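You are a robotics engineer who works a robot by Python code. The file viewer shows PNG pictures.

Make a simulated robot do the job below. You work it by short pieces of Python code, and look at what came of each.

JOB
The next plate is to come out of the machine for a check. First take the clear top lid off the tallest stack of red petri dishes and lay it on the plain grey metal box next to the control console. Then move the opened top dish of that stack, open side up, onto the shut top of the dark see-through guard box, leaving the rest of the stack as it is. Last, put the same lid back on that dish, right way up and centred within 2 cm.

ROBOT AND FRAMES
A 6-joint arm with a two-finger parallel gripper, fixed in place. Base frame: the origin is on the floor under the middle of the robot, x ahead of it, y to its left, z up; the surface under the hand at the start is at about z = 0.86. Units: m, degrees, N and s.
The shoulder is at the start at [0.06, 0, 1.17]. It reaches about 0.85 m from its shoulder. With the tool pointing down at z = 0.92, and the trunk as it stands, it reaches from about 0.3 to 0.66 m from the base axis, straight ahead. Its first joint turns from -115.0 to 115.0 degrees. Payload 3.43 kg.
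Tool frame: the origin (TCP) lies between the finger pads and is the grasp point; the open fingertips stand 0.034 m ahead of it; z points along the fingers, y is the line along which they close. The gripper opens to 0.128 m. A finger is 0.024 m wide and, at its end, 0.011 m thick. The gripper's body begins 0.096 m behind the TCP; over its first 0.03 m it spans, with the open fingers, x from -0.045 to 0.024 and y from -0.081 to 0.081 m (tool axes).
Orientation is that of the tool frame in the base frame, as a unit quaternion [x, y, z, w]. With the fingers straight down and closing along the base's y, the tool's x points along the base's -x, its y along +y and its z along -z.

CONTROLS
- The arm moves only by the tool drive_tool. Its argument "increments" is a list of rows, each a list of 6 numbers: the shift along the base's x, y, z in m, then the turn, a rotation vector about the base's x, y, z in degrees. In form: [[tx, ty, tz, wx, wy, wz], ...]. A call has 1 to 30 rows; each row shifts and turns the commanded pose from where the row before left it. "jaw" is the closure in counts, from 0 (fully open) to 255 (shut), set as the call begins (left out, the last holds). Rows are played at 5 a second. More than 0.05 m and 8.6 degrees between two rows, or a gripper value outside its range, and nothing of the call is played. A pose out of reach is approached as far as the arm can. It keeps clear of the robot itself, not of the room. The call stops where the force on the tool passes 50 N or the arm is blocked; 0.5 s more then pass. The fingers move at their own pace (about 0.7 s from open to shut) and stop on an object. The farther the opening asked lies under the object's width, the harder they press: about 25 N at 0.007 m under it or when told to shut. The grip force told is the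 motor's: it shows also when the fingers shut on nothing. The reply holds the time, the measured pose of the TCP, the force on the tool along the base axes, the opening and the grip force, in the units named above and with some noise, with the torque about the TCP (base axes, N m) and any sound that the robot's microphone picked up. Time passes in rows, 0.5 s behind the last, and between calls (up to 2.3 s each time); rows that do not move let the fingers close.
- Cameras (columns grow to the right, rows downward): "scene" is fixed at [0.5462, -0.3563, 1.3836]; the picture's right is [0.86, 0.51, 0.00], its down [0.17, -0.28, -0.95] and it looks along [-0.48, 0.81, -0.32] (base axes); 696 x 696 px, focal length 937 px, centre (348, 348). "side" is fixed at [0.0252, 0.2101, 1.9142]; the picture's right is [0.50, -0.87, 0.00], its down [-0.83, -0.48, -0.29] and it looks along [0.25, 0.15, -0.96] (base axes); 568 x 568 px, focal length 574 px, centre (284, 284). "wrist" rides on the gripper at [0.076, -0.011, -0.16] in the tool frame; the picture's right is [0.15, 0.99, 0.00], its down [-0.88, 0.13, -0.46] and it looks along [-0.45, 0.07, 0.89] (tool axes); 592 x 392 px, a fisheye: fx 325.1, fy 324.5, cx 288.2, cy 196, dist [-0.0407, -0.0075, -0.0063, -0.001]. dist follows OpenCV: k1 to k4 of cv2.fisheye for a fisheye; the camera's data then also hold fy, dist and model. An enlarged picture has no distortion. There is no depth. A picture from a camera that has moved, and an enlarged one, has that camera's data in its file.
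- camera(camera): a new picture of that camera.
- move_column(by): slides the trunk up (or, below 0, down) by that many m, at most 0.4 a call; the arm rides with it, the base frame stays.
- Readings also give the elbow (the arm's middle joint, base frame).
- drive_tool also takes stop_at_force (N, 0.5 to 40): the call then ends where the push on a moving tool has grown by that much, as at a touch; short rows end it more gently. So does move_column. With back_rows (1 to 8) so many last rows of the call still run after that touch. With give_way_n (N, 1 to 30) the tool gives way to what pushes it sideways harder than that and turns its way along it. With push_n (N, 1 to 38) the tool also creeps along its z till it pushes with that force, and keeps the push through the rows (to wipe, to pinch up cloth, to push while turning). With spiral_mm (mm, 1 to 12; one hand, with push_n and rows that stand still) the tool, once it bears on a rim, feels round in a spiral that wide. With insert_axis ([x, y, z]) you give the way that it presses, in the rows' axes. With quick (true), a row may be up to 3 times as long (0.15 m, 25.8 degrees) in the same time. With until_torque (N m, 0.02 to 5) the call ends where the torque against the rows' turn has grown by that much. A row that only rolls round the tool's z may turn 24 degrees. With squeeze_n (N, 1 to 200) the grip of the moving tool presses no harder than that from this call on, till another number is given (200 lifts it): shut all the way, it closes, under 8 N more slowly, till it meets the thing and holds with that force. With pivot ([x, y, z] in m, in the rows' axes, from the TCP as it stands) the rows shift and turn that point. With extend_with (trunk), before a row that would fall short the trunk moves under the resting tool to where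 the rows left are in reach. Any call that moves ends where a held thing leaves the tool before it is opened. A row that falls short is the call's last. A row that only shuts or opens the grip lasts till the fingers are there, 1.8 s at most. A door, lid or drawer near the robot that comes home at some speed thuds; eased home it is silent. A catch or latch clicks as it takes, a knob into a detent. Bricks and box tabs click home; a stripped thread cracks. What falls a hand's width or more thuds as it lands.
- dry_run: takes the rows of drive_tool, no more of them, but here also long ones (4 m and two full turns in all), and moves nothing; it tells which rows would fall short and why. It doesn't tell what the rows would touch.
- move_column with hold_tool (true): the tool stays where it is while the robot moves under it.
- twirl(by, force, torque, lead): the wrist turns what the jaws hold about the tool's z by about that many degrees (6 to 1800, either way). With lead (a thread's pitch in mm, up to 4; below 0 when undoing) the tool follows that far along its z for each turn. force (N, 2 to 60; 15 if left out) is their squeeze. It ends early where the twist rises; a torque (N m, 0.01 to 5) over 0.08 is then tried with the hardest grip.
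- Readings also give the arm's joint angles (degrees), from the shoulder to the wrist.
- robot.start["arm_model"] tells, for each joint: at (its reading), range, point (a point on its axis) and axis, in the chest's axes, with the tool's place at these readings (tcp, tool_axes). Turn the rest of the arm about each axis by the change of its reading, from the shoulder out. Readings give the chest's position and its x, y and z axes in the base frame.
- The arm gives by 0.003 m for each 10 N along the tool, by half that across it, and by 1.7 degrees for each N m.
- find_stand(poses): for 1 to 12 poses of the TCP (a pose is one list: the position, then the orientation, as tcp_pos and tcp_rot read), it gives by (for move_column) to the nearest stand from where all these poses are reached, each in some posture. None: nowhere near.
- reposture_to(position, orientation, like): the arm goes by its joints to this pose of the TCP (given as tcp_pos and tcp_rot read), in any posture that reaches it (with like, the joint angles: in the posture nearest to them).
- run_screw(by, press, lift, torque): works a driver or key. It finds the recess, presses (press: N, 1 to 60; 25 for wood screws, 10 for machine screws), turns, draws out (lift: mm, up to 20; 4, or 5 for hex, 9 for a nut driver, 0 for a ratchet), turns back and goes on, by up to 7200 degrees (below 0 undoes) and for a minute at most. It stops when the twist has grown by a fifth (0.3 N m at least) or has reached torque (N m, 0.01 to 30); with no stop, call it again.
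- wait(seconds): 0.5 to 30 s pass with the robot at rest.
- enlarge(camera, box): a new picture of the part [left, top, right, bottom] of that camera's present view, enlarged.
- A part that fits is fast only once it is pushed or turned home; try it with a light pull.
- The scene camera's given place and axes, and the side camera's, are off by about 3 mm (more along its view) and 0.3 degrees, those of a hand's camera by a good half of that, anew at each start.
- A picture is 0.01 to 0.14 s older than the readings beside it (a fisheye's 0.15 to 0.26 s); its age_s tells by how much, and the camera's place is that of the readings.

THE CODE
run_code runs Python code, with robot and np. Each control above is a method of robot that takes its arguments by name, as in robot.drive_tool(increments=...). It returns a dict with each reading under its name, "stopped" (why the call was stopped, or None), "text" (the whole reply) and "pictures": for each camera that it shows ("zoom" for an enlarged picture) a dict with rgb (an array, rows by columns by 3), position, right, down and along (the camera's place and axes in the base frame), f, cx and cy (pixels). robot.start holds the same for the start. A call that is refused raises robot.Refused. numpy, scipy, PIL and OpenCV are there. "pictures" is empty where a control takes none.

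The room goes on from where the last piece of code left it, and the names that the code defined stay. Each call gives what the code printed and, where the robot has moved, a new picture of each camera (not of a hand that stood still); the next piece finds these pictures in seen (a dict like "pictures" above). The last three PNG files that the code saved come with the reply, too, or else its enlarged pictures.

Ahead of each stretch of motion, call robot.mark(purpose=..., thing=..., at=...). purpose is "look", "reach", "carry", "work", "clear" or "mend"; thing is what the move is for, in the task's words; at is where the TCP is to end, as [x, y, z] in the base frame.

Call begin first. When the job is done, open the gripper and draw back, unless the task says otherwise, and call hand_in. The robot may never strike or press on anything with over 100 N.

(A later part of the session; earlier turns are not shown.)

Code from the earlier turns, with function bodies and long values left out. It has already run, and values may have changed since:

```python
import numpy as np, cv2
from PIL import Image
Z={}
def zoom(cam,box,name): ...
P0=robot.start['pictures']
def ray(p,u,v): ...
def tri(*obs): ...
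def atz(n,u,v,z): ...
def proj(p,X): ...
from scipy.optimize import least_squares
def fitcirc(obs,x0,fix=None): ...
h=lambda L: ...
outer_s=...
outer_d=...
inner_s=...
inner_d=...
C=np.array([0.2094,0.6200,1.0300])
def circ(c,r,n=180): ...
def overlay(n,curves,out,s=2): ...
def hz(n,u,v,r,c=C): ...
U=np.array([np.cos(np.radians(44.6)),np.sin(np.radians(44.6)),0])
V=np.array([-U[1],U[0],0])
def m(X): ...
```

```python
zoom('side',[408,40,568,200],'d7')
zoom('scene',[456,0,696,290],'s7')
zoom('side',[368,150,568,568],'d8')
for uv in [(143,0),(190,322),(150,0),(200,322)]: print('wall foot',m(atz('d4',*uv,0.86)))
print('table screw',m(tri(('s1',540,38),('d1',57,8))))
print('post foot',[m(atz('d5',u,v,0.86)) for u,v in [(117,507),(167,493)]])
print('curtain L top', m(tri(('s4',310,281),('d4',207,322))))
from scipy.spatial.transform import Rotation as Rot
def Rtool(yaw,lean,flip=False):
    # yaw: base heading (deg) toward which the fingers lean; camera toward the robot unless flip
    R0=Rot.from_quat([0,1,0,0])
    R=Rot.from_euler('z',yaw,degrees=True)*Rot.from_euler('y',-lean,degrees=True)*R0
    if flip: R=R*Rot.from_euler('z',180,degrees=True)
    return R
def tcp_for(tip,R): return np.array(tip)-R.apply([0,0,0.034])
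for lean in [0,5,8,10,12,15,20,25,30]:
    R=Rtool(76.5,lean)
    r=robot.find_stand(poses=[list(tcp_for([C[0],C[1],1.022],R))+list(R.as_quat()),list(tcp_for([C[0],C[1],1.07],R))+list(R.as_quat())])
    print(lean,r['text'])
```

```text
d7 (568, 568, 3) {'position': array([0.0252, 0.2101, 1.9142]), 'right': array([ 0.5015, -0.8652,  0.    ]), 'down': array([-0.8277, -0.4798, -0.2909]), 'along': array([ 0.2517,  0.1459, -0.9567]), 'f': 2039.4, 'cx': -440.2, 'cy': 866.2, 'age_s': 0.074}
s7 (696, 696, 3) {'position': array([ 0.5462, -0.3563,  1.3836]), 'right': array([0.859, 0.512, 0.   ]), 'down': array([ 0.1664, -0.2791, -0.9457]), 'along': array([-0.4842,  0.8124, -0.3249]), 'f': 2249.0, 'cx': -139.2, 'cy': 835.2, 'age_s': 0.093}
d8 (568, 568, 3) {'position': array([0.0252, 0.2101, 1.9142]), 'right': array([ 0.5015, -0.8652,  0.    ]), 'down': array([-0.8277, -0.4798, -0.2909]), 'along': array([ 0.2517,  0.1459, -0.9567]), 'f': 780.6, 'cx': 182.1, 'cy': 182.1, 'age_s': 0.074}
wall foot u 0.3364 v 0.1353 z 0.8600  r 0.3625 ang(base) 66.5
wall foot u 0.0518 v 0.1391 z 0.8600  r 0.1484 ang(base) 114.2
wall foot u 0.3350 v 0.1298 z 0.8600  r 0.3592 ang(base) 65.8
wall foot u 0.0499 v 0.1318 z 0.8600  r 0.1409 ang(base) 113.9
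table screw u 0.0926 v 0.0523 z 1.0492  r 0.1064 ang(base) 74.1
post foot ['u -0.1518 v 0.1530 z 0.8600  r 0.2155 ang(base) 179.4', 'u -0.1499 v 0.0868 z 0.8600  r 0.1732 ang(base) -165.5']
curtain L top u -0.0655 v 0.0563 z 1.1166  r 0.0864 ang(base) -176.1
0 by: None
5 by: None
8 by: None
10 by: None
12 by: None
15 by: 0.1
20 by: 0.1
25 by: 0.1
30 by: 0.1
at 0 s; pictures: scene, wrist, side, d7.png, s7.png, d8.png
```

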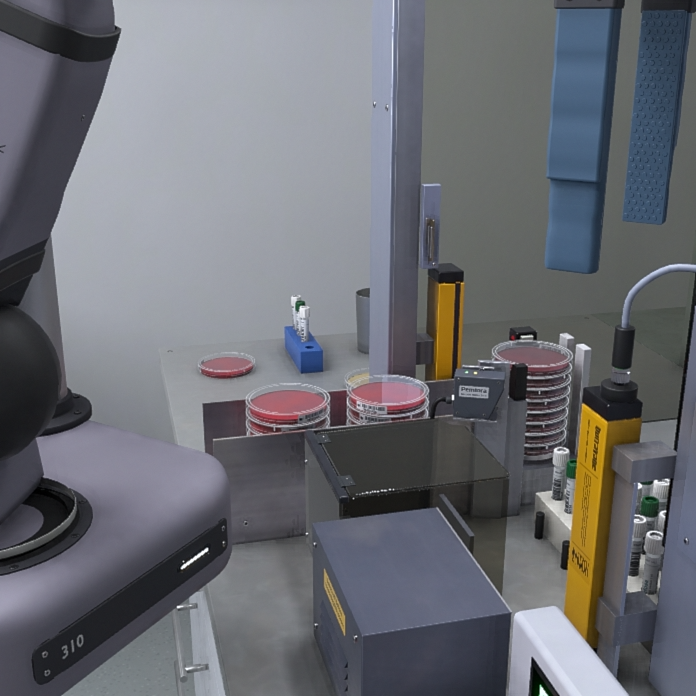

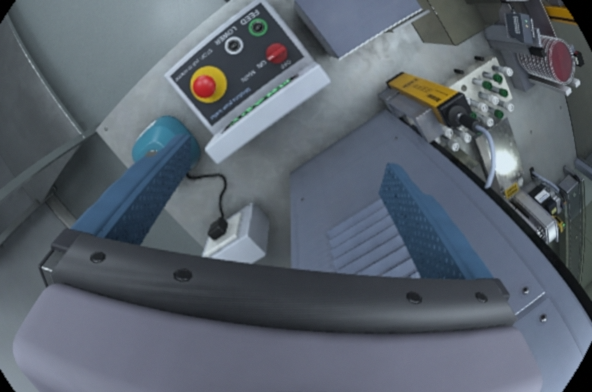

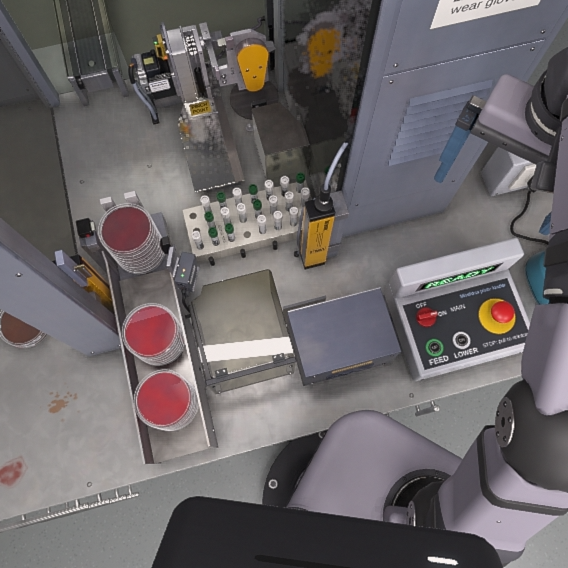

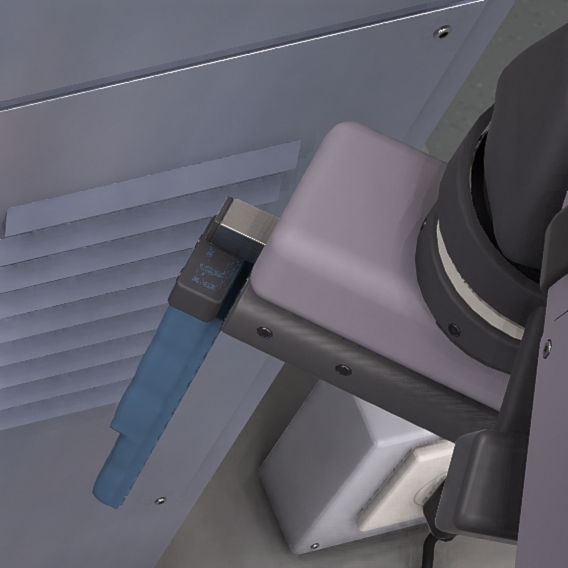

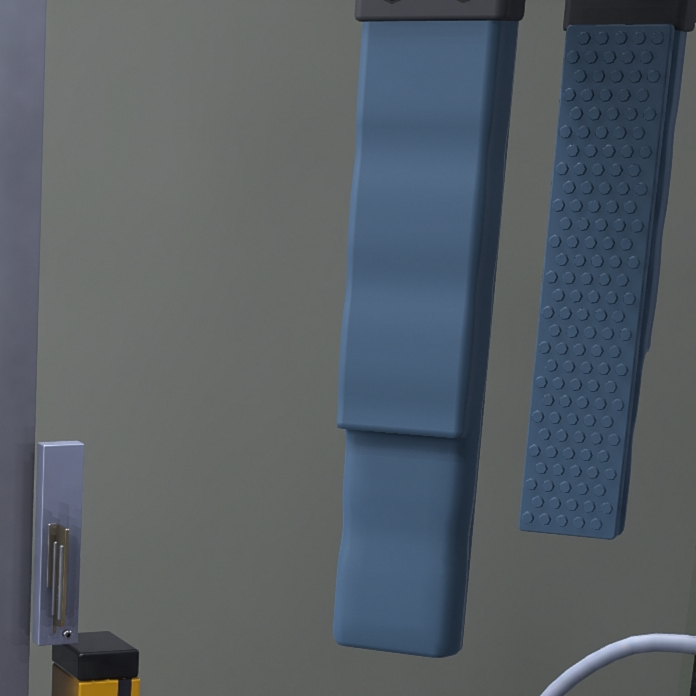

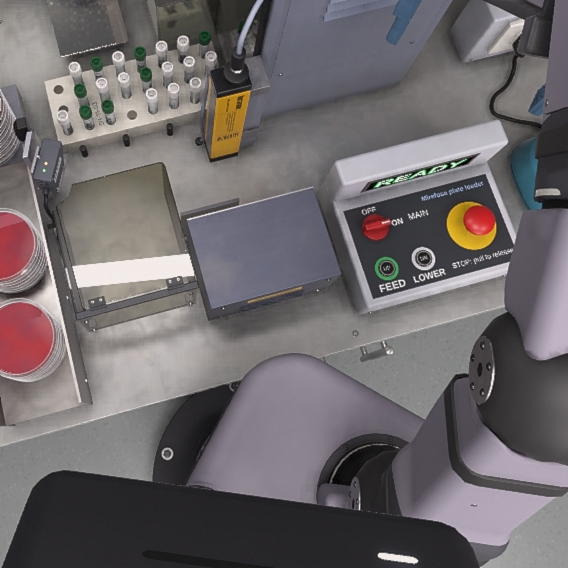

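```python
Z['w0']=P0['wrist']
T0=np.array([0.4189,0.1438,1.3076]);R0=Rot.from_quat([0,1,0,0])
def tl(X): 
    X=np.array(X[0] if isinstance(X,tuple) else X);return R0.inv().apply(X-T0).round(4)
a=tri(('d7',264,331),('w0',481,298));b=tri(('d7',344,370),('w0',414,298));print(a,tl(a),b,tl(b))
def atx(n,u,v,x):
    o,d=ray(Z[n],u,v);return o+d*(x-o[0])/d[0]
def aty(n,u,v,y):
    o,d=ray(Z[n],u,v);return o+d*(y-o[1])/d[1]
for uv in [(255,290),(275,245),(225,325),(250,280)]: print('front face',uv,tl(atx('d7',*uv,T0[0]-0.024)))
for z in (1.45,1.46,1.47): print('top',z,tl(atz('d7',340,125,z)),tl(atz('d7',280,240,z)))
print('finger tip corners', tl(tri(('d7',118,507),('s7',520,529))), tl(aty('s7',520,529,T0[1]+.064)),tl(aty('s7',614,538,T0[1]+.064)))
print('near finger',tl(aty('s7',335,645,T0[1]-.075)),tl(aty('s7',450,657,T0[1]-.075)),tl(aty('s7',339,428,T0[1]-.078)))
print('cam housing',[tl(atz('d7',u,v,1.47)) for u,v in [(437,520),(460,432),(520,540)]])
# frame post edges: intersect vertical edges seen in both cameras
def vline(n1,p1,n2,p2):
    o1,d1=ray(Z[n1],*p1);o2,d2=ray(Z[n2],*p2)
    t=np.linalg.solve(np.array([d1[:2],-d2[:2]]).T,(o2-o1)[:2]);return o1+t[0]*d1,o2+t[1]*d2
for nm,p1,p2 in [('far edge',('s4',(205,200)),('d4',(0,228))),('mid edge',('s4',(145,200)),('d4',(0,290)))]:
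    a,b=vline(p1[0],p1[1],p2[0],p2[1]);print(nm,m(a),'|',m(b))
print('post screw',m(tri(('scene',374,104),('d4',49,374))))
for nm,p1,p2 in [('cabinet edge',('scene',(668,500)),('side',(372,20)))]:
    a,b=vline(p1[0],p1[1],p2[0],p2[1]);print(nm,m(a),'|',m(b),a)
print('cable',m(tri(('scene',660,272),('d5',474,225))))
print('console top',tri(('scene',553,607),('d8',327,165)))
AM=robot.start['arm_model'];ax=np.array(AM['axis']);pt=np.array(AM['point']);q0=np.array(AM['at'])
def fk(q,chest=np.array([0,0,1.1700]),pts=False):
    R=np.eye(3);t=np.zeros(3);J=[]
    for i in range(7):
        J.append(R@pt[i]+t+chest)
        if i==2: continue
        Ri=Rot.from_rotvec(ax[i]/np.linalg.norm(ax[i])*np.radians(q[i]-q0[i])).as_matrix()
        t=t+R@(pt[i]-Ri@pt[i]);R=R@Ri
    p=R@np.array(AM['tcp'])+t+chest;Rt=Rot.from_matrix(R@R0.as_matrix())
    return (p,Rt,np.array(J)) if pts else (p,Rt)
lo=np.array(AM['range'])[:,0]-1e-3;hi=np.array(AM['range'])[:,1]+1e-3
def ik(p,R,dz=0,qi=None):
    ch=np.array([0,0,1.17+dz])
    def f(q):
        a,b=fk(q,ch);return np.r_[(a-p)*1000,np.degrees((b*R.inv()).as_rotvec())*5]
    if qi is None:
        qi=q0.copy();qi[0]=-np.degrees(np.arctan2(p[1],p[0]-.06));qi[6]=0
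    s=least_squares(f,np.clip(qi,lo+1e-4,hi-1e-4),bounds=(lo,hi));return s.x.round(1),round(float(np.linalg.norm(s.fun)),2)
for dz in (0.05,0.1,0.13):
  for lean in (10,13,15,18,22):
    R=Rtool(76.5,lean);R2=Rtool(50,lean)
    print(dz,lean,ik(tcp_for([C[0],C[1],1.022],R),R,dz),ik(tcp_for([C[0],C[1],1.065],R),R,dz),ik(tcp_for([.25,.226,.98],R2),R2,dz))
```

```text
(array([0.3915, 0.1946, 1.4142]), [0.0013, 0.0013]) [ 0.0274  0.0508 -0.1066] (array([0.3892, 0.1705, 1.4168]), [0.0011, 0.0011]) [ 0.0297  0.0267 -0.1092]
front face (255, 290) [ 0.024   0.0587 -0.1141]
front face (275, 245) [ 0.024   0.0601 -0.1344]
front face (225, 325) [ 0.024   0.0611 -0.0945]
front face (250, 280) [ 0.024   0.0613 -0.117 ]
top 1.45 [-0.0124  0.0605 -0.1424] [ 0.0282  0.0597 -0.1424]
top 1.46 [-0.0036  0.0606 -0.1524] [ 0.0361  0.0599 -0.1524]
top 1.47 [ 0.0051  0.0607 -0.1624] [ 0.044   0.06   -0.1624]
finger tip corners [0.0157 0.0617 0.034 ] [0.0165 0.064  0.0346] [-0.0065  0.064   0.0345]
near finger [ 0.0155 -0.075   0.0343] [-0.0078 -0.075   0.0337] [ 0.0168 -0.078  -0.0093]
cam housing [array([ 0.0961, -0.0046, -0.1624]), array([ 7.140e-02, -1.000e-04, -1.624e-01]), array([ 0.091 , -0.0238, -0.1624])]
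far edge u -0.1210 v 0.0579 z 1.1599  r 0.1342 ang(base) -161.0 | u -0.1210 v 0.0579 z 1.3762  r 0.1342 ang(base) -161.0
mid edge u -0.1516 v 0.0572 z 1.1616  r 0.1620 ang(base) -156.1 | u -0.1516 v 0.0572 z 1.3849  r 0.1620 ang(base) -156.1
post screw u -0.1629 v 0.0746 z 1.3059  r 0.1792 ang(base) -160.0
cabinet edge u -0.0419 v -0.3492 z 1.0291  r 0.3517 ang(base) -52.2 | u -0.0419 v -0.3492 z 1.4503  r 0.3517 ang(base) -52.2 [0.42472977 0.34190345 1.02907873]
cable u -0.0559 v -0.3267 z 1.2104  r 0.3315 ang(base) -55.1
console top (array([0.3784, 0.2067, 0.993 ]), [0.0015, 0.0015])
0.05 10 (array([-76.4,  64.7,   0. ,  34.3,   0. ,  71. ,  -0. ]), 0.06) (array([-76.4,  64.7,   0. ,  26.2,   0. ,  78.9,  -0. ]), 0.99) (array([-4.990e+01,  7.000e+00,  0.000e+00,  1.446e+02,  1.000e-01,
        1.840e+01, -1.000e-01]), 0.0)
0.05 13 (array([-76.4,  58.7,   0. ,  46.3,   0. ,  62. ,  -0.1]), 0.0) (array([-76.4,  57.3,   0. ,  40.9,   0. ,  68.8,  -0.1]), 0.0) (array([-4.99e+01,  5.90e+00,  0.00e+00,  1.47e+02,  1.00e-01,  1.45e+01,
       -1.00e-01]), 2.54)
0.05 15 (array([-76.4,  55.7,   0. ,  52.4,   0. ,  56.9,  -0.1]), 0.0) (array([-76.4,  53.8,   0. ,  47.9,   0. ,  63.3,  -0.1]), 0.0) (array([-4.99e+01,  6.00e+00,  0.00e+00,  1.47e+02,  1.00e-01,  1.34e+01,
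       -2.00e-01]), 10.01)
0.05 18 (array([-76.4,  52.1,   0. ,  60. ,   0. ,  49.9,  -0.1]), 0.0) (array([-76.4,  49.6,   0. ,  56.4,   0. ,  56. ,  -0.1]), 0.0) (array([-49.9,   6.2,   0. , 147. ,   0.2,  11.6,  -0.2]), 21.2)
0.05 22 (array([-76.4,  48.2,   0. ,  68.6,   0. ,  41.2,  -0.1]), 0.0) (array([-76.4,  45.2,   0. ,  65.7,   0. ,  47.1,  -0.1]), 0.0) (array([-49.9,   6.6,   0. , 147. ,   0.3,   9.1,  -0.4]), 36.07)
0.1 10 (array([-76.4,  67.2,   0. ,  38.9,   0. ,  63.9,  -0. ]), 0.06) (array([-76.4,  64.9,   0. ,  35.2,   0. ,  69.9,  -0. ]), 0.02) (array([-49.9,  18.2,   0. , 145.3,   0.2,   6.5,  -0.2]), 0.0)
0.1 13 (array([-76.4,  62.1,   0. ,  49.4,   0. ,  55.5,  -0.1]), 0.0) (array([-76.4,  59.1,   0. ,  46.9,   0. ,  61. ,  -0.1]), 0.0) (array([-49.9,  18. ,   0. , 147. ,   0.5,   2.6,  -0.5]), 4.66)
0.1 15 (array([-76.4,  59.5,   0. ,  54.9,   0. ,  50.6,  -0.1]), 0.0) (array([-76.4,  56.2,   0. ,  52.9,   0. ,  55.9,  -0.1]), 0.0) (array([-49.9,  18.4,   0. , 147. ,   0.4,   1.1,  -0.4]), 11.97)
0.1 18 (array([-76.4,  56.2,   0. ,  62.1,   0. ,  43.7,  -0.1]), 0.0) (array([-76.4,  52.6,   0. ,  60.5,   0. ,  48.9,  -0.1]), 0.0) (array([-50. ,  19.1,   0. , 147. ,  -0. ,  -1.2,   0. ]), 22.86)
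0.1 22 (array([-76.4,  52.8,   0. ,  70.2,   0.1,  35. ,  -0.1]), 0.0) (array([-76.4,  48.8,   0. ,  68.9,   0. ,  40.3,  -0.1]), 0.0) (array([-49.9,  20.3,   0. , 147. ,  -0.3,  -4.6,   0.2]), 37.2)
0.13 10 (array([-76.4,  69.7,   0. ,  39.7,   0. ,  60.6,  -0.1]), 0.11) (array([-76.4,  66.4,   0. ,  38. ,   0. ,  65.6,  -0. ]), 0.0) (array([-5.000e+01,  2.550e+01, -0.000e+00,  1.447e+02, -2.000e-01,
       -1.000e-01,  1.000e-01]), 0.08)
0.13 13 (array([-76.4,  64.9,   0. ,  49.8,   0. ,  52.3,  -0.1]), 0.0) (array([-76.4,  61.1,   0. ,  48.9,   0. ,  57.1,  -0.1]), 0.0) (array([-49.9,  25.4,   0. , 147. ,  -0.3,  -5.1,   0.2]), 2.03)
0.13 15 (array([-76.4,  62.4,   0. ,  55.3,   0. ,  47.4,  -0.1]), 0.0) (array([-76.4,  58.4,   0. ,  54.5,   0. ,  52.1,  -0.1]), 0.0) (array([-49.9,  26. ,   0. , 147. ,  -0.2,  -6.9,   0.2]), 9.11)
0.13 18 (array([-76.4,  59.3,   0. ,  62.3,   0. ,  40.5,  -0.1]), 0.0) (array([-76.4,  55.1,   0. ,  61.8,   0. ,  45.2,  -0.1]), 0.0) (array([-4.99e+01,  2.71e+01,  0.00e+00,  1.47e+02, -2.00e-01, -9.70e+00,
        1.00e-01]), 19.62)
0.13 22 (array([-76.4,  56. ,   0. ,  70.2,   0.1,  31.8,  -0.1]), 0.0) (array([-76.4,  51.5,   0. ,  69.9,   0. ,  36.5,  -0.1]), 0.0) (array([-4.99e+01,  2.88e+01,  0.00e+00,  1.47e+02, -2.00e-01, -1.38e+01,
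        1.00e-01]), 33.33)
at 0 s; pictures: none, as the robot has not moved
```

```python
def M2B(u,v,z): 
    X=C+u*U+v*V;X[2]=z;return X
def rows_between(poses,p0,Rs):
    rows=[];p=np.array(p0);R=Rs
    for q,S in poses:
        rows.append([float(x) for x in np.r_[q-p,np.degrees((S*R.inv()).as_rotvec())]]);p=q;R=S
    return rows
GB=np.array([0.2506,0.2259,0.977])
for lean in (11,12,13,14,15,16):
    Ra=Rtool(76.5,lean);Rb=Rtool(55,lean);Rc=Rtool(72,lean)
    L=[(M2B(-.19,-.27,1.2),Rtool(40,lean/2)),(M2B(-.03,-.03,1.075),Ra),(M2B(0.005,0.003,1.055),Ra),(M2B(0.005,0.003,1.021),Ra),(M2B(0.005,0.003,1.06),Ra),(np.array([.19,.4,1.07]),Rc),(GB+[0.004,.004,.04],Rb),(GB+[0.004,.004,.003],Rb),(np.array([.18,.385,1.06]),Rc),(np.array([.18,.385,.998]),Rc)]
    r=robot.dry_run(increments=rows_between([(tcp_for(a,b),b) for a,b in L],T0,R0))
    print(lean,r['text'])
```

```text
11 would fall short: row 3, 5 (row 3: the arm is stretched; short by 0.008 m and 0.0 degrees; another posture of the arm reaches the last pose; with extend_with the robot looks for a place from which the rows are in reach)
12 would fall short: row 5 (row 5: the arm is stretched; short by 0.011 m and 0.0 degrees; another posture of the arm reaches the last pose; with extend_with the robot looks for a place from which the rows are in reach)
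13 every row is in reach
14 every row is in reach
15 every row is in reach
16 every row is in reach
at 0 s; pictures: scene, wrist, side
```

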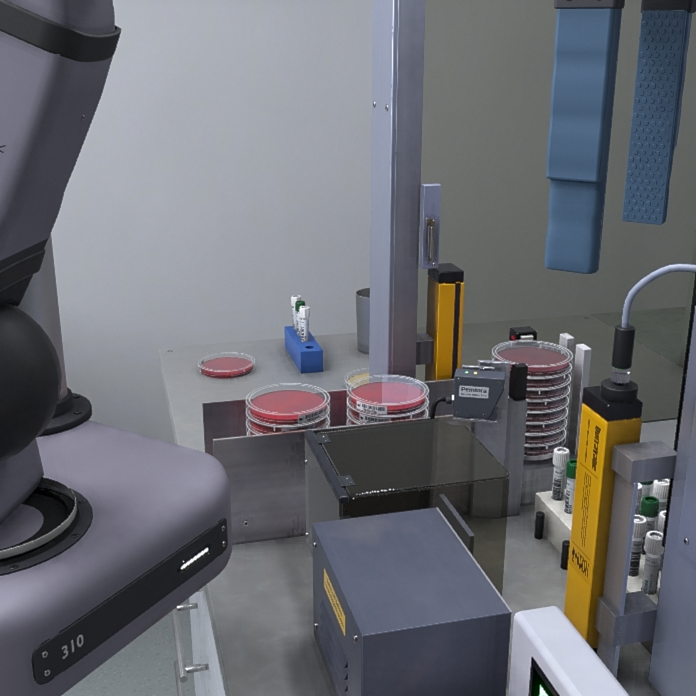

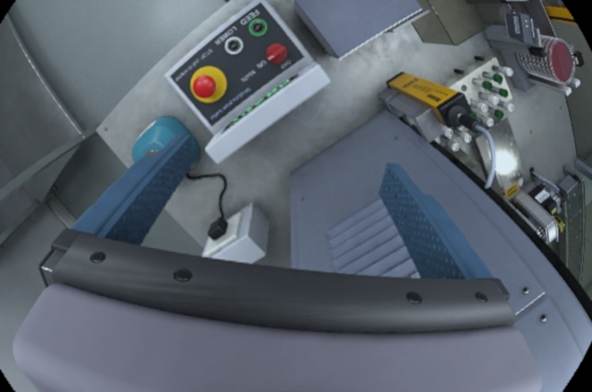

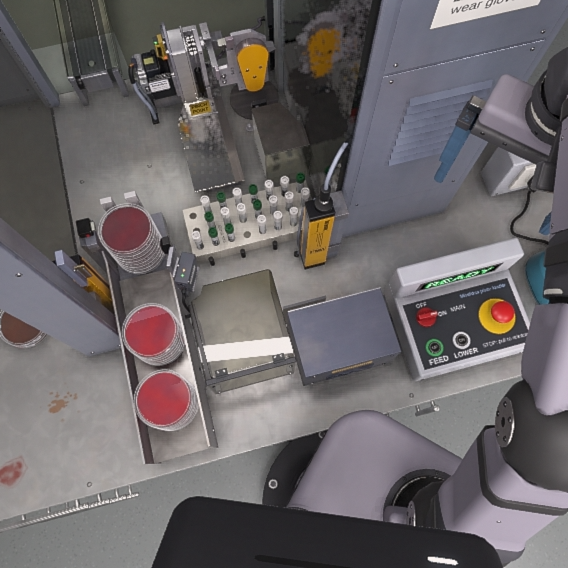

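```python
from scipy.interpolate import CubicSpline, PchipInterpolator
LEAN=14.0
BOX={'post':[(-.153,-.12),(.056,.155),(.86,1.9)],'catch':[(-.119,-.098),(.049,.062),(1.125,1.22)],'latch':[(-.118,-.10),(.035,.05),(1.135,1.186)],
'curtL':[(-.097,-.064),(.055,.088),(.86,1.118)],'wall':[(-.12,.4),(.128,.14),(.86,1.9)],'cab':[(-.045,.4),(-.7,-.345),(.86,1.9)],
'curtR':[(-.10,-.045),(-.36,-.295),(.86,1.215)],'reader':[(-.125,-.058),(-.10,-.054),(.86,1.05)],'black':[(-.049,-.034),(-.067,-.05),(.86,1.042)],
'p1':[(.049,.059),(.012,.031),(.86,1.04)],'p2':[(.049,.059),(-.029,-.009),(.86,1.04)],'sens':[(.004,.028),(.049,.08),(.86,1.037)],'sensb':[(-.011,.03),(.053,.08),(.86,1.0205)],
'console':[(-.34,-.16),(-.62,-.395),(.86,1.0)]}
def gpts(w):
    P=[]
    for s in (-1,1):
        for z in np.linspace(.034,-.096,14):
            th=.011 if z>-.009 else .015
            for x in (-.012,0,.012):
                for y in (w/2,w/2+th): P.append((x,s*y,z))
        for z in (-.096,-.12):
            for x in (-.03,.016): P.append((x,s*(w/2+.018),z))
    for z in np.linspace(-.096,-.15,4):
        for x in np.linspace(-.045,.032,5):
            for y in np.linspace(-.063,.063,7): P.append((x,y,z))
    for z in (-.15,-.19):
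        for x in (.06,.1):
            for y in (-.04,0,.03): P.append((x,y,z))
    for z in np.linspace(-.15,-.3,5):
        for a in np.linspace(0,2*np.pi,10): P.append((.055*np.cos(a),.055*np.sin(a),z))
    return np.array(P)
def clearance(path,w,extra=None):
    G=gpts(w);best={}
    if extra is not None: G=np.vstack([G,extra])
    for i,(p,R) in enumerate(path):
        X=R.apply(G)+p;d=X-C;Y=np.stack([d@U,d@V,X[:,2]],1)
        for k,b in BOX.items():
            b=np.array(b);e=np.maximum(np.maximum(b[:,0]-Y,Y-b[:,1]),0);dd=np.linalg.norm(e,axis=1).min()
            if k not in best or dd<best[k][0]: best[k]=(round(float(dd),3),i)
    return {k:v for k,v in best.items() if v[0]<.06}
def smooth(way,n,ease=(1,1)):
    # way: list of (tip xyz, yaw, lean); eased, n rows
    W=np.array([np.r_[a,b,c] for a,b,c in way],float)
    seg=np.linalg.norm(np.diff(W[:,:3],axis=0),axis=1)+np.abs(np.diff(W[:,3]))*.0015+1e-6
    s=np.r_[0,np.cumsum(seg)];f=PchipInterpolator(s,W) if len(W)>2 else (lambda x:W[0]+np.outer(x/s[-1],W[1]-W[0]))
    t=(np.arange(n)+.5)/n;v=np.ones(n)
    if ease[0]: v*=np.sin(np.clip(t/.3,0,1)*np.pi/2)**ease[0]
    if ease[1]: v*=np.sin(np.clip((1-t)/.35,0,1)*np.pi/2)**ease[1]
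    Q=f(np.cumsum(v)/v.sum()*s[-1])
    out=[]
    for q in Q:
        R=Rtool(q[3],q[4]);out.append((tcp_for(q[:3],R),R))
    return out
def chk(rows):
    a=np.array(rows);return len(rows),np.linalg.norm(a[:,:3],axis=1).max().round(4),np.linalg.norm(a[:,3:],axis=1).max().round(2)
cmd=[T0.copy(),R0]
tip0=T0+R0.apply([0,0,.034])
path=smooth([(tip0,0,0),(M2B(-.195,-.30,1.215),33,5),(M2B(-.135,-.135,1.135),63,11),(M2B(-.045,-.04,1.08),75,14),(M2B(0.003,0.0,1.056),76.5,14)],22)
rows=rows_between(path,*cmd);print(chk(rows));print(clearance(path,.108))
print(robot.dry_run(increments=rows)['text'])
Ra=Rtool(76.5,14)
print(clearance([(tcp_for(M2B(.005,.003,z),Ra),Ra) for z in (1.056,1.04,1.03,1.021)],.108))
for p,R in path[::3]: print(p.round(3),ik(p,R,0.0))
```

```text
(22, np.float64(0.0359), np.float64(5.9))
{'post': (0.043, 19), 'catch': (0.024, 20), 'latch': (0.015, 19), 'curtL': (0.013, 21), 'reader': (0.041, 16), 'black': (0.037, 18), 'p1': (0.056, 21), 'p2': (0.023, 21), 'sens': (0.029, 21), 'sensb': (0.039, 21)}
every row is in reach
{'post': (0.047, 3), 'catch': (0.024, 3), 'latch': (0.02, 3), 'curtL': (0.012, 3), 'black': (0.052, 3), 'p1': (0.049, 1), 'p2': (0.01, 3), 'sens': (0.018, 3), 'sensb': (0.004, 3)}
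[0.415 0.146 1.307] (array([-22.4,  12.3,   0. ,  64.2,  -0. , 103.4,  21.7]), 0.0)
[0.369 0.178 1.292] (array([-30.3,   4.1,   0. ,  77.4,  -0.5,  97.1,  19.9]), 0.0)
[0.301 0.24  1.262] (array([-45.9,  -2.4,   0. ,  90.6,  -1.3,  88.2,  19.4]), 0.0)
[0.247 0.314 1.225] (array([-60.7,  -0.7,   0. ,  96. ,  -2.1,  78. ,  17.6]), 0.0)
[0.208 0.399 1.18 ] (array([-70.8,   8.5,   0. ,  94. ,  -2.1,  67.5,  11.9]), 0.0)
[0.203 0.495 1.137] (array([-74.2,  24.8,   0. ,  80.2,  -0.8,  61.9,   3.3]), 0.0)
[0.205 0.58  1.102] (array([-75.9,  44.2,   0. ,  54.8,  -0. ,  67. ,   0.1]), 0.0)
[0.21  0.614 1.089] (array([-76.3,  56.8,   0. ,  34.3,   0.1,  74.9,  -0.2]), 0.05)
at 0 s; pictures: scene, wrist, side
```

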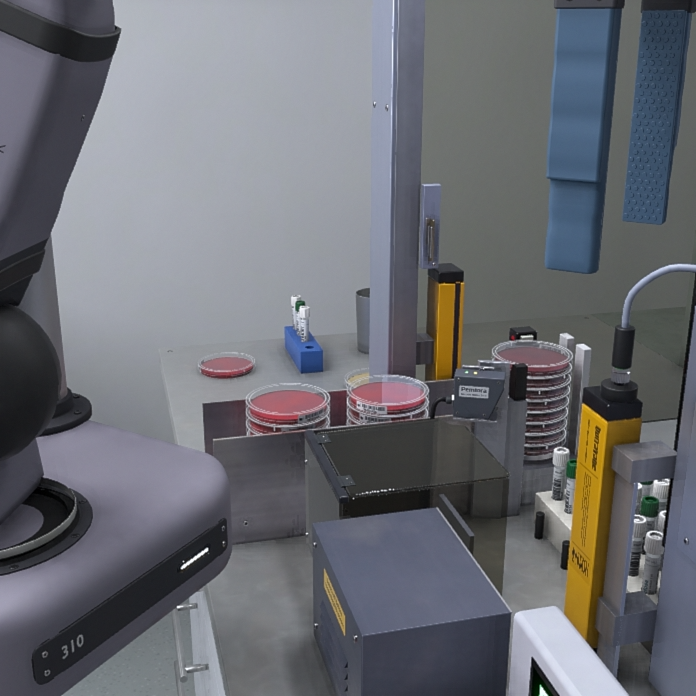

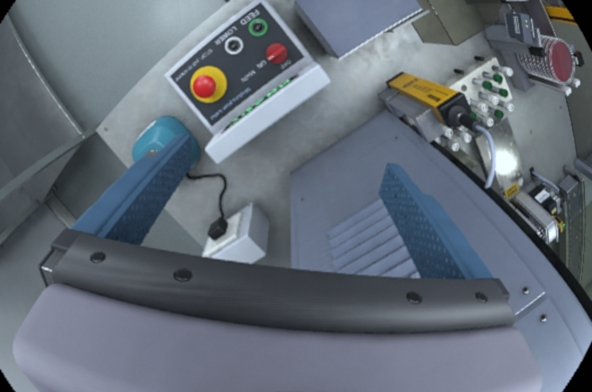

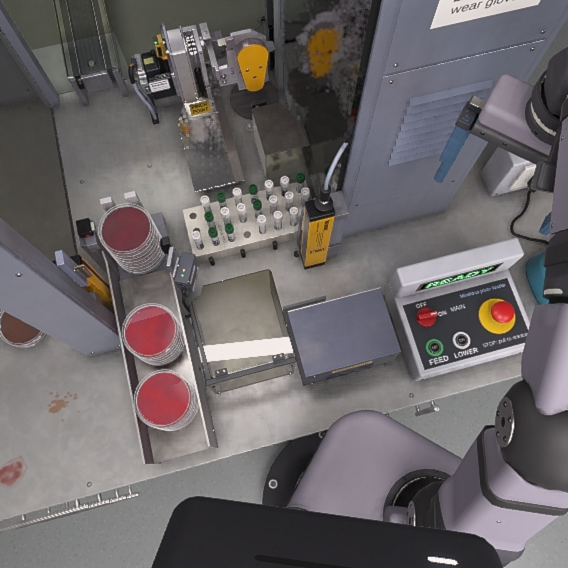

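```python
def go(path,**kw):
    global last
    rows=rows_between(path,*cmd)
    last=robot.drive_tool(increments=rows,**kw)
    print(chk(rows));print(last['text'])
    if last['stopped'] is None: cmd[0],cmd[1]=path[-1][0].copy(),path[-1][1]
    else: cmd[0],cmd[1]=np.array(last['tcp_pos']),Rot.from_quat(last['tcp_rot'])
    Rm=Rot.from_quat(last['tcp_rot'])
    print('err',(np.array(last['tcp_pos'])-path[-1][0]).round(4),np.degrees((Rm*path[-1][1].inv()).as_rotvec()).round(2),'tip',(np.array(last['tcp_pos'])+Rm.apply([0,0,.034])).round(4))
    return last
path=smooth([(tip0,0,0),(M2B(-.195,-.30,1.215),33,5),(M2B(-.135,-.135,1.135),63,11),(M2B(-.05,-.045,1.08),75,14),(M2B(-0.012,-0.015,1.06),76.5,14)],22)
print(clearance(path,.108))
robot.mark(purpose='reach',thing='clear top lid of the tallest stack',at=[float(x) for x in tcp_for(M2B(.005,.003,1.026),Ra)])
r=go(path,jaw=40)
```

```text
{'post': (0.045, 21), 'catch': (0.029, 21), 'latch': (0.017, 20), 'curtL': (0.018, 20), 'reader': (0.036, 17), 'black': (0.036, 19), 'p2': (0.041, 21), 'sens': (0.045, 21), 'sensb': (0.049, 21)}
(22, np.float64(0.0342), np.float64(5.68))
time: 4.8
tcp_pos: [0.2107, 0.5932, 1.0925]
tcp_rot: [-0.613, 0.781, 0.073, 0.094]
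ft_force: [0.3, -0.2, 0.3]
torque: [-0.01, 0.0, 0.02]
gripper_width: 0.108
finger_force: 0.0
joint angles: [-75.9, 49.2, 0.0, 47.6, 0.0, 69.5, -0.4]
elbow: [0.1182, 0.2401, 1.3377]
joints allow a turn about the tool's z of: [170.0, -170.0]
trunk travel left (down, up): [-0.85, 0.14]
chest position: [-0.0001, -0.0003, 1.1697]
chest axes: [[1.0, 0.0, -0.0001], [0.0, 1.0, -0.0001], [0.0001, 0.0001, 1.0]]
err [ 0.0012  0.0003 -0.0005] [-0.34  0.01 -0.25] tip [0.2126 0.601  1.0595]
at 5 s; pictures: scene, wrist, side
```

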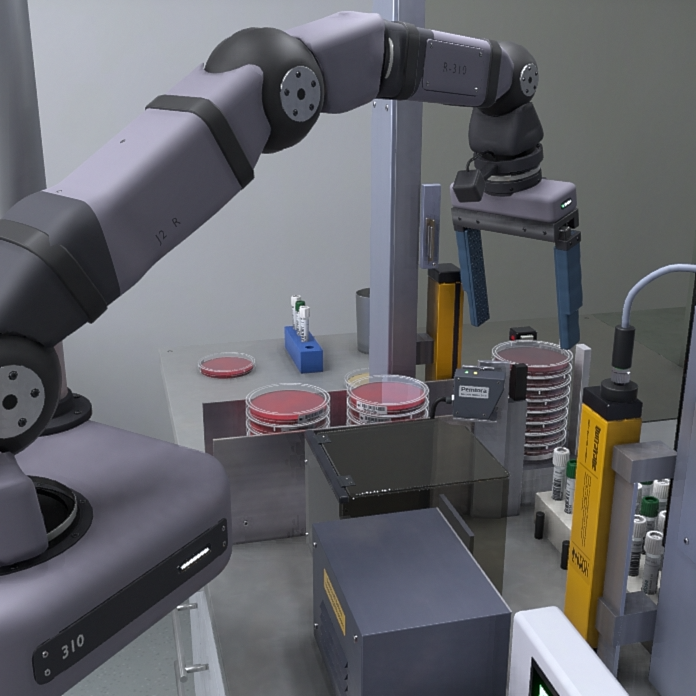

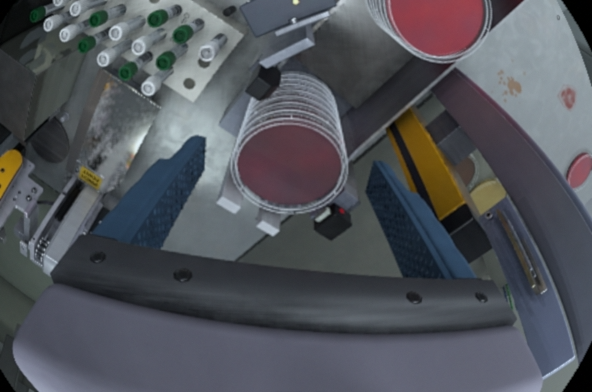

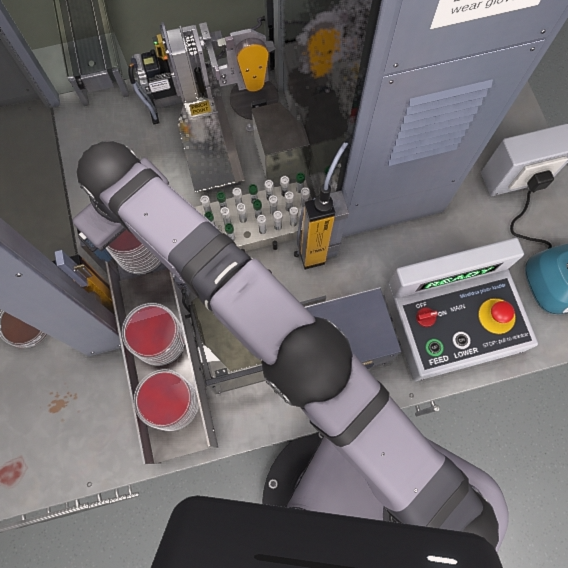

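```python
def zoom(cam,box,name,s=1,show=True):
    r=robot.enlarge(camera=cam,box=box)
    p=r['pictures']['zoom'];Z[name]=p
    if show:
        im=Image.fromarray(p['rgb']); im.resize((im.width*s,im.height*s),Image.BICUBIC).save(name+'.png')
    return p
def fingers(r,w=None):
    p=np.array(r['tcp_pos']);R=Rot.from_quat(r['tcp_rot']);w=w or r['gripper_width'];P=[]
    for s in (-1,1):
        for y in (w/2,w/2+.011):
            for x in np.linspace(-.012,.012,13): P.append((x,s*y,.034))
        for x in (-.012,.012):
            for z in np.linspace(.034,-.02,20): P.append((x,s*w/2,z))
    return R.apply(np.array(P))+p
r1=last
p=zoom('wrist',[180,70,400,260],'w1',show=False);print(p['rgb'].shape,{a:b for a,b in p.items() if a!='rgb'})
zoom('scene',[450,270,610,400],'s8',show=False)
overlay('w1',[(circ(C,.0447),(0,255,0)),(fingers(r1),(255,255,0))],'o1.png')
overlay('s8',[(circ(C,.0447),(0,255,0)),(fingers(r1),(255,255,0))],'o2.png')
```

```text
(592, 592, 3) {'position': array([0.1944, 0.4833, 1.2294]), 'right': array([-0.9946,  0.0959, -0.0384]), 'down': array([0.0479, 0.7574, 0.6511]), 'along': array([ 0.0914,  0.6458, -0.758 ]), 'f': 785.0, 'cx': 290.6, 'cy': 383.5, 'age_s': 0.215}
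at 5 s; pictures: o1.png, o2.png
```

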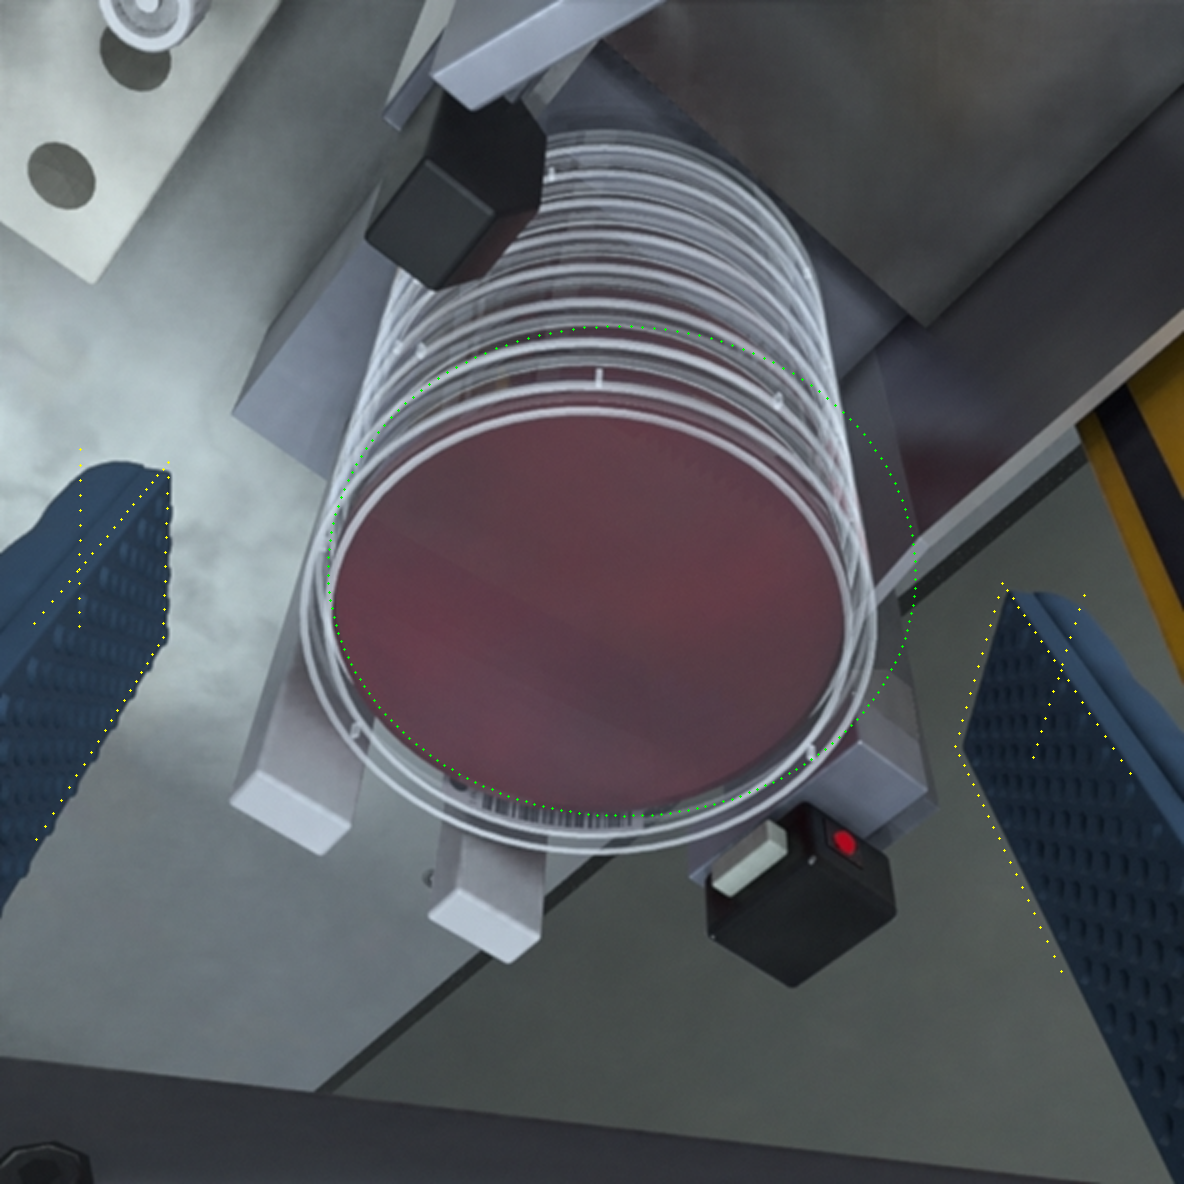

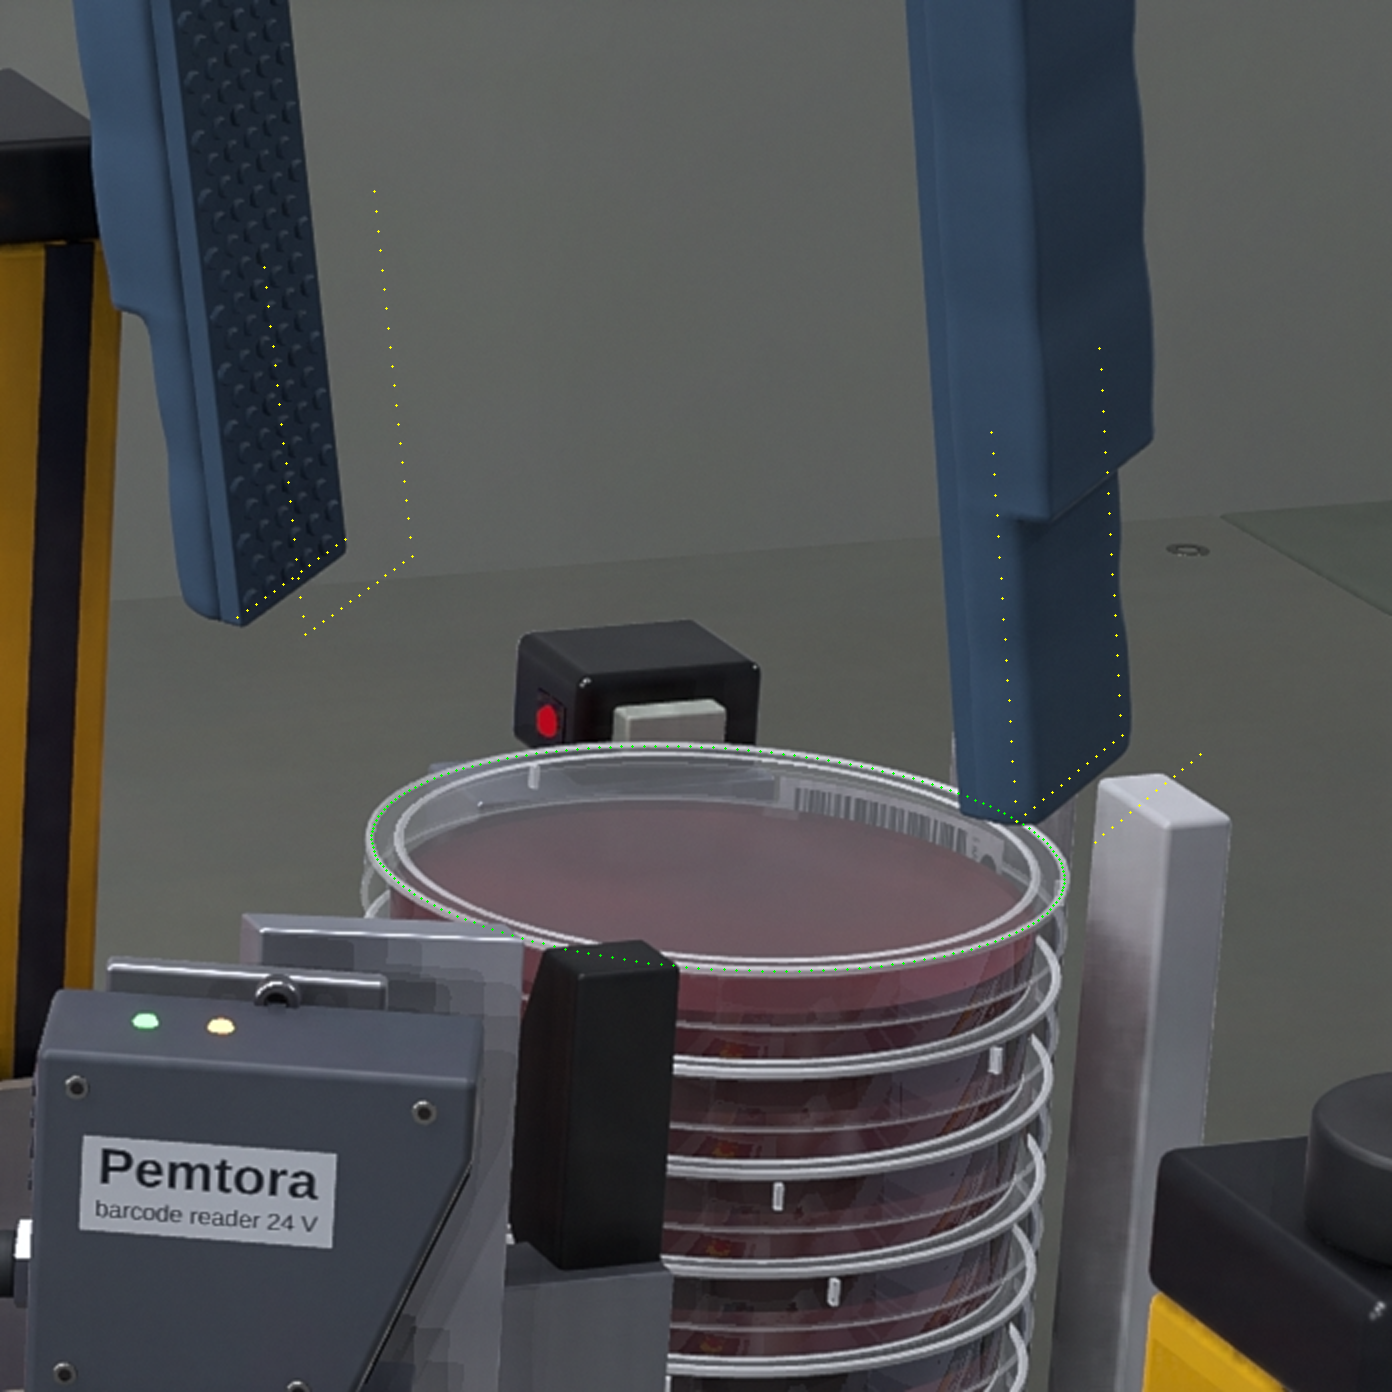

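```python
CAM={}
for n in Z: CAM[n]='scene' if n.startswith('s') and n!='side' else ('wrist' if n.startswith('w') else 'side')
POSE={'w0':(T0,R0),'w1':(np.array(r1['tcp_pos']),Rot.from_quat(r1['tcp_rot']))}
def corr(n,x):
    p=dict(Z[n]);k='scene' if (n.startswith('s') and n!='side') else ('wrist' if n.startswith('w') else 'side')
    i={'scene':0,'side':6,'wrist':12}[k];t=x[i:i+3];w=x[i+3:i+6]
    if k=='wrist': t=POSE[n][1].apply(t);w=POSE[n][1].apply(w)
    R=Rot.from_rotvec(w);p['position']=p['position']+t
    for a in ('right','down','along'): p[a]=R.apply(p[a])
    return p
def tp(pose,x): return pose[0]+pose[1].apply(x)
hw=.0116;e=.0004
known=[(tp(POSE['w1'],[hw,.054+e,.034]),[('s8',121,313),('w1',504,295)]),
(tp(POSE['w1'],[-hw,.054+e,.034]),[('s8',173.5,275.5),('w1',482,373.5)]),
(tp(POSE['w1'],[hw,-.054-e,.034]),[('s8',481,406.5),('w1',85.5,236)]),
(tp(POSE['w1'],[-hw,-.054-e,.034]),[('w1',84,320)]),
(tp(POSE['w0'],[hw,.064+e,.034]),[('s7',520,529.5)]),(tp(POSE['w0'],[-hw,.064+e,.034]),[('s7',614,538.5)])]
common=[[('s5',432/2,170/2),('d1',86,264),('w1',845/2,842/2)],
[('s5',630/2,540/2),('d6',1008/2,557/2),('w1',367/2,236/2)],
[('s5',485/2,552/2),('d6',1030/2,647/2),('w1',429/2,160/2)],
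[('s5',393/2,497/2),('d6',1080/2,692/2),('w1',434/2,76/2)],
[('s1',449,120),('d6',225/2,107/2),('w1',485/2,925/2)],
[('s1',527,171),('d1',283,69),('w1',291/2,812/2)],
[('s5',330/2,292/2),('d6',108/2,652/2),('w1',860/2,742/2)],
[('s5',412/2,252/2),('d6',157/2,592/2),('w1',811/2,753/2)],
[('s2',64,371),('d3',309,400)],[('s2',410,328),('d3',267,238)],[('s2',616,619),('d3',495,181)],[('s2',200,685),('d3',545,338)],
[('s2',160,247),('d3',235,351)],[('s2',166,258),('d3',250,348)],[('s2',488,99),('d3',57,174)],[('s1',25,292),('d1',539,427)]]
outer_w=h([(305,615),(330,525),(400,450),(500,400),(600,386),(700,405),(800,470),(860,560),(872,630),(845,720),(770,800),(680,840),(590,851),(480,833),(380,775),(325,700)])
circs=[('s5',outer_s),('d6',outer_d),('w1',outer_w)]
def cres(p,pts,x):
    r=[]
    for u,v in pts:
        o,d=ray(p,u,v);X=o+d*(x[2]-o[2])/d[2];e_=X[:2]-x[:2];rr=np.linalg.norm(e_);Q=np.r_[x[:2]+x[3]*e_/rr,x[2]]
        mm=np.cross(np.r_[-e_[1],e_[0],0],d);mm/=np.linalg.norm(mm);r.append((X-Q)@mm)
    return np.array(r)
def rres(p,u,v,X):
    o,d=ray(p,u,v);a=X-o;return a-d*(a@d)
X0=np.array([tri(*o)[0] for o in common])
def BA(x):
    cs={};g=lambda n:cs.setdefault(n,corr(n,x)) if n not in cs else cs[n]
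    r=[x[0:3]/.0035,x[3:6]/np.radians(.3),x[6:9]/.0035,x[9:12]/np.radians(.3),x[12:15]/.002,x[15:18]/np.radians(.18)]
    for X,ob in known:
        for n,u,v in ob: r.append(rres(g(n),u,v,X)/.0005)
    for i,ob in enumerate(common):
        for n,u,v in ob: r.append(rres(g(n),u,v,x[22+3*i:25+3*i])/.0005)
    for n,pts in circs: r.append(cres(g(n),pts,x[18:22])/.0005)
    return np.concatenate(r)
s=least_squares(BA,np.r_[np.zeros(18),C,.0447,X0.ravel()],x_scale=.001);XC=s.x
print('cost',s.cost,np.abs(s.fun).max())
for i in (0,6,12): print((XC[i:i+3]*1000).round(1),np.degrees(XC[i+3:i+6]).round(2))
print('lid',XC[18:22].round(4), np.sqrt(np.diag(np.linalg.inv(s.jac.T@s.jac)))[18:22].round(4))
print(XC[22:].reshape(-1,3).round(4));print((XC[22:].reshape(-1,3)-X0).round(4))
print('wrist only',fitcirc([('w1',outer_w)],[.21,.62,1.03,.0447],fix={3:.0447}))
```

```text
cost 20.223335882314256 1.6108757939002905
[0.5 1.6 1. ] [-0.06 -0.09 -0.39]
[1.5 4.  1.3] [ 0.17 -0.14 -0.14]
[ 0.9 -1.2 -1.1] [-0.16  0.12 -0.04]
lid [0.2154 0.629  1.0275 0.045 ] [0.0003 0.0005 0.0004 0.0001]
[[0.1738 0.6768 1.0251]
 [0.2362 0.556  1.0386]
 [0.227  0.547  1.0387]
 [0.2234 0.535  1.0465]
 [0.2383 0.682  1.0371]
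 [0.2673 0.6532 1.037 ]
 [0.1706 0.6603 1.0175]
 [0.1797 0.6564 1.0241]
 [0.1567 0.2507 0.975 ]
 [0.2384 0.3296 0.9756]
 [0.3527 0.2134 0.9757]
 [0.2716 0.1342 0.975 ]
 [0.1579 0.3077 0.9933]
 [0.1644 0.3001 0.9943]
 [0.2019 0.4734 0.993 ]
 [0.1991 0.5002 1.0418]]
[[ 0.0038  0.0077 -0.0037]
 [ 0.0044  0.0045 -0.0021]
 [ 0.0042  0.0042 -0.0017]
 [ 0.0041  0.0038 -0.0014]
 [ 0.0048  0.0088 -0.0047]
 [ 0.0052  0.0078 -0.0044]
 [ 0.0037  0.0069 -0.0033]
 [ 0.0038  0.0071 -0.0035]
 [ 0.0041  0.0064 -0.0018]
 [ 0.0047  0.0066 -0.002 ]
 [ 0.0045  0.0057 -0.0018]
 [ 0.0038  0.0056 -0.0016]
 [ 0.0043  0.0067 -0.0018]
 [ 0.0042  0.0066 -0.0018]
 [ 0.0051  0.0076 -0.0023]
 [ 0.0052  0.0077 -0.0021]]
wrist only (array([0.2153, 0.6299, 1.0281, 0.0447]), np.float64(0.00069))
at 5 s; pictures: none, as the robot has not moved
```

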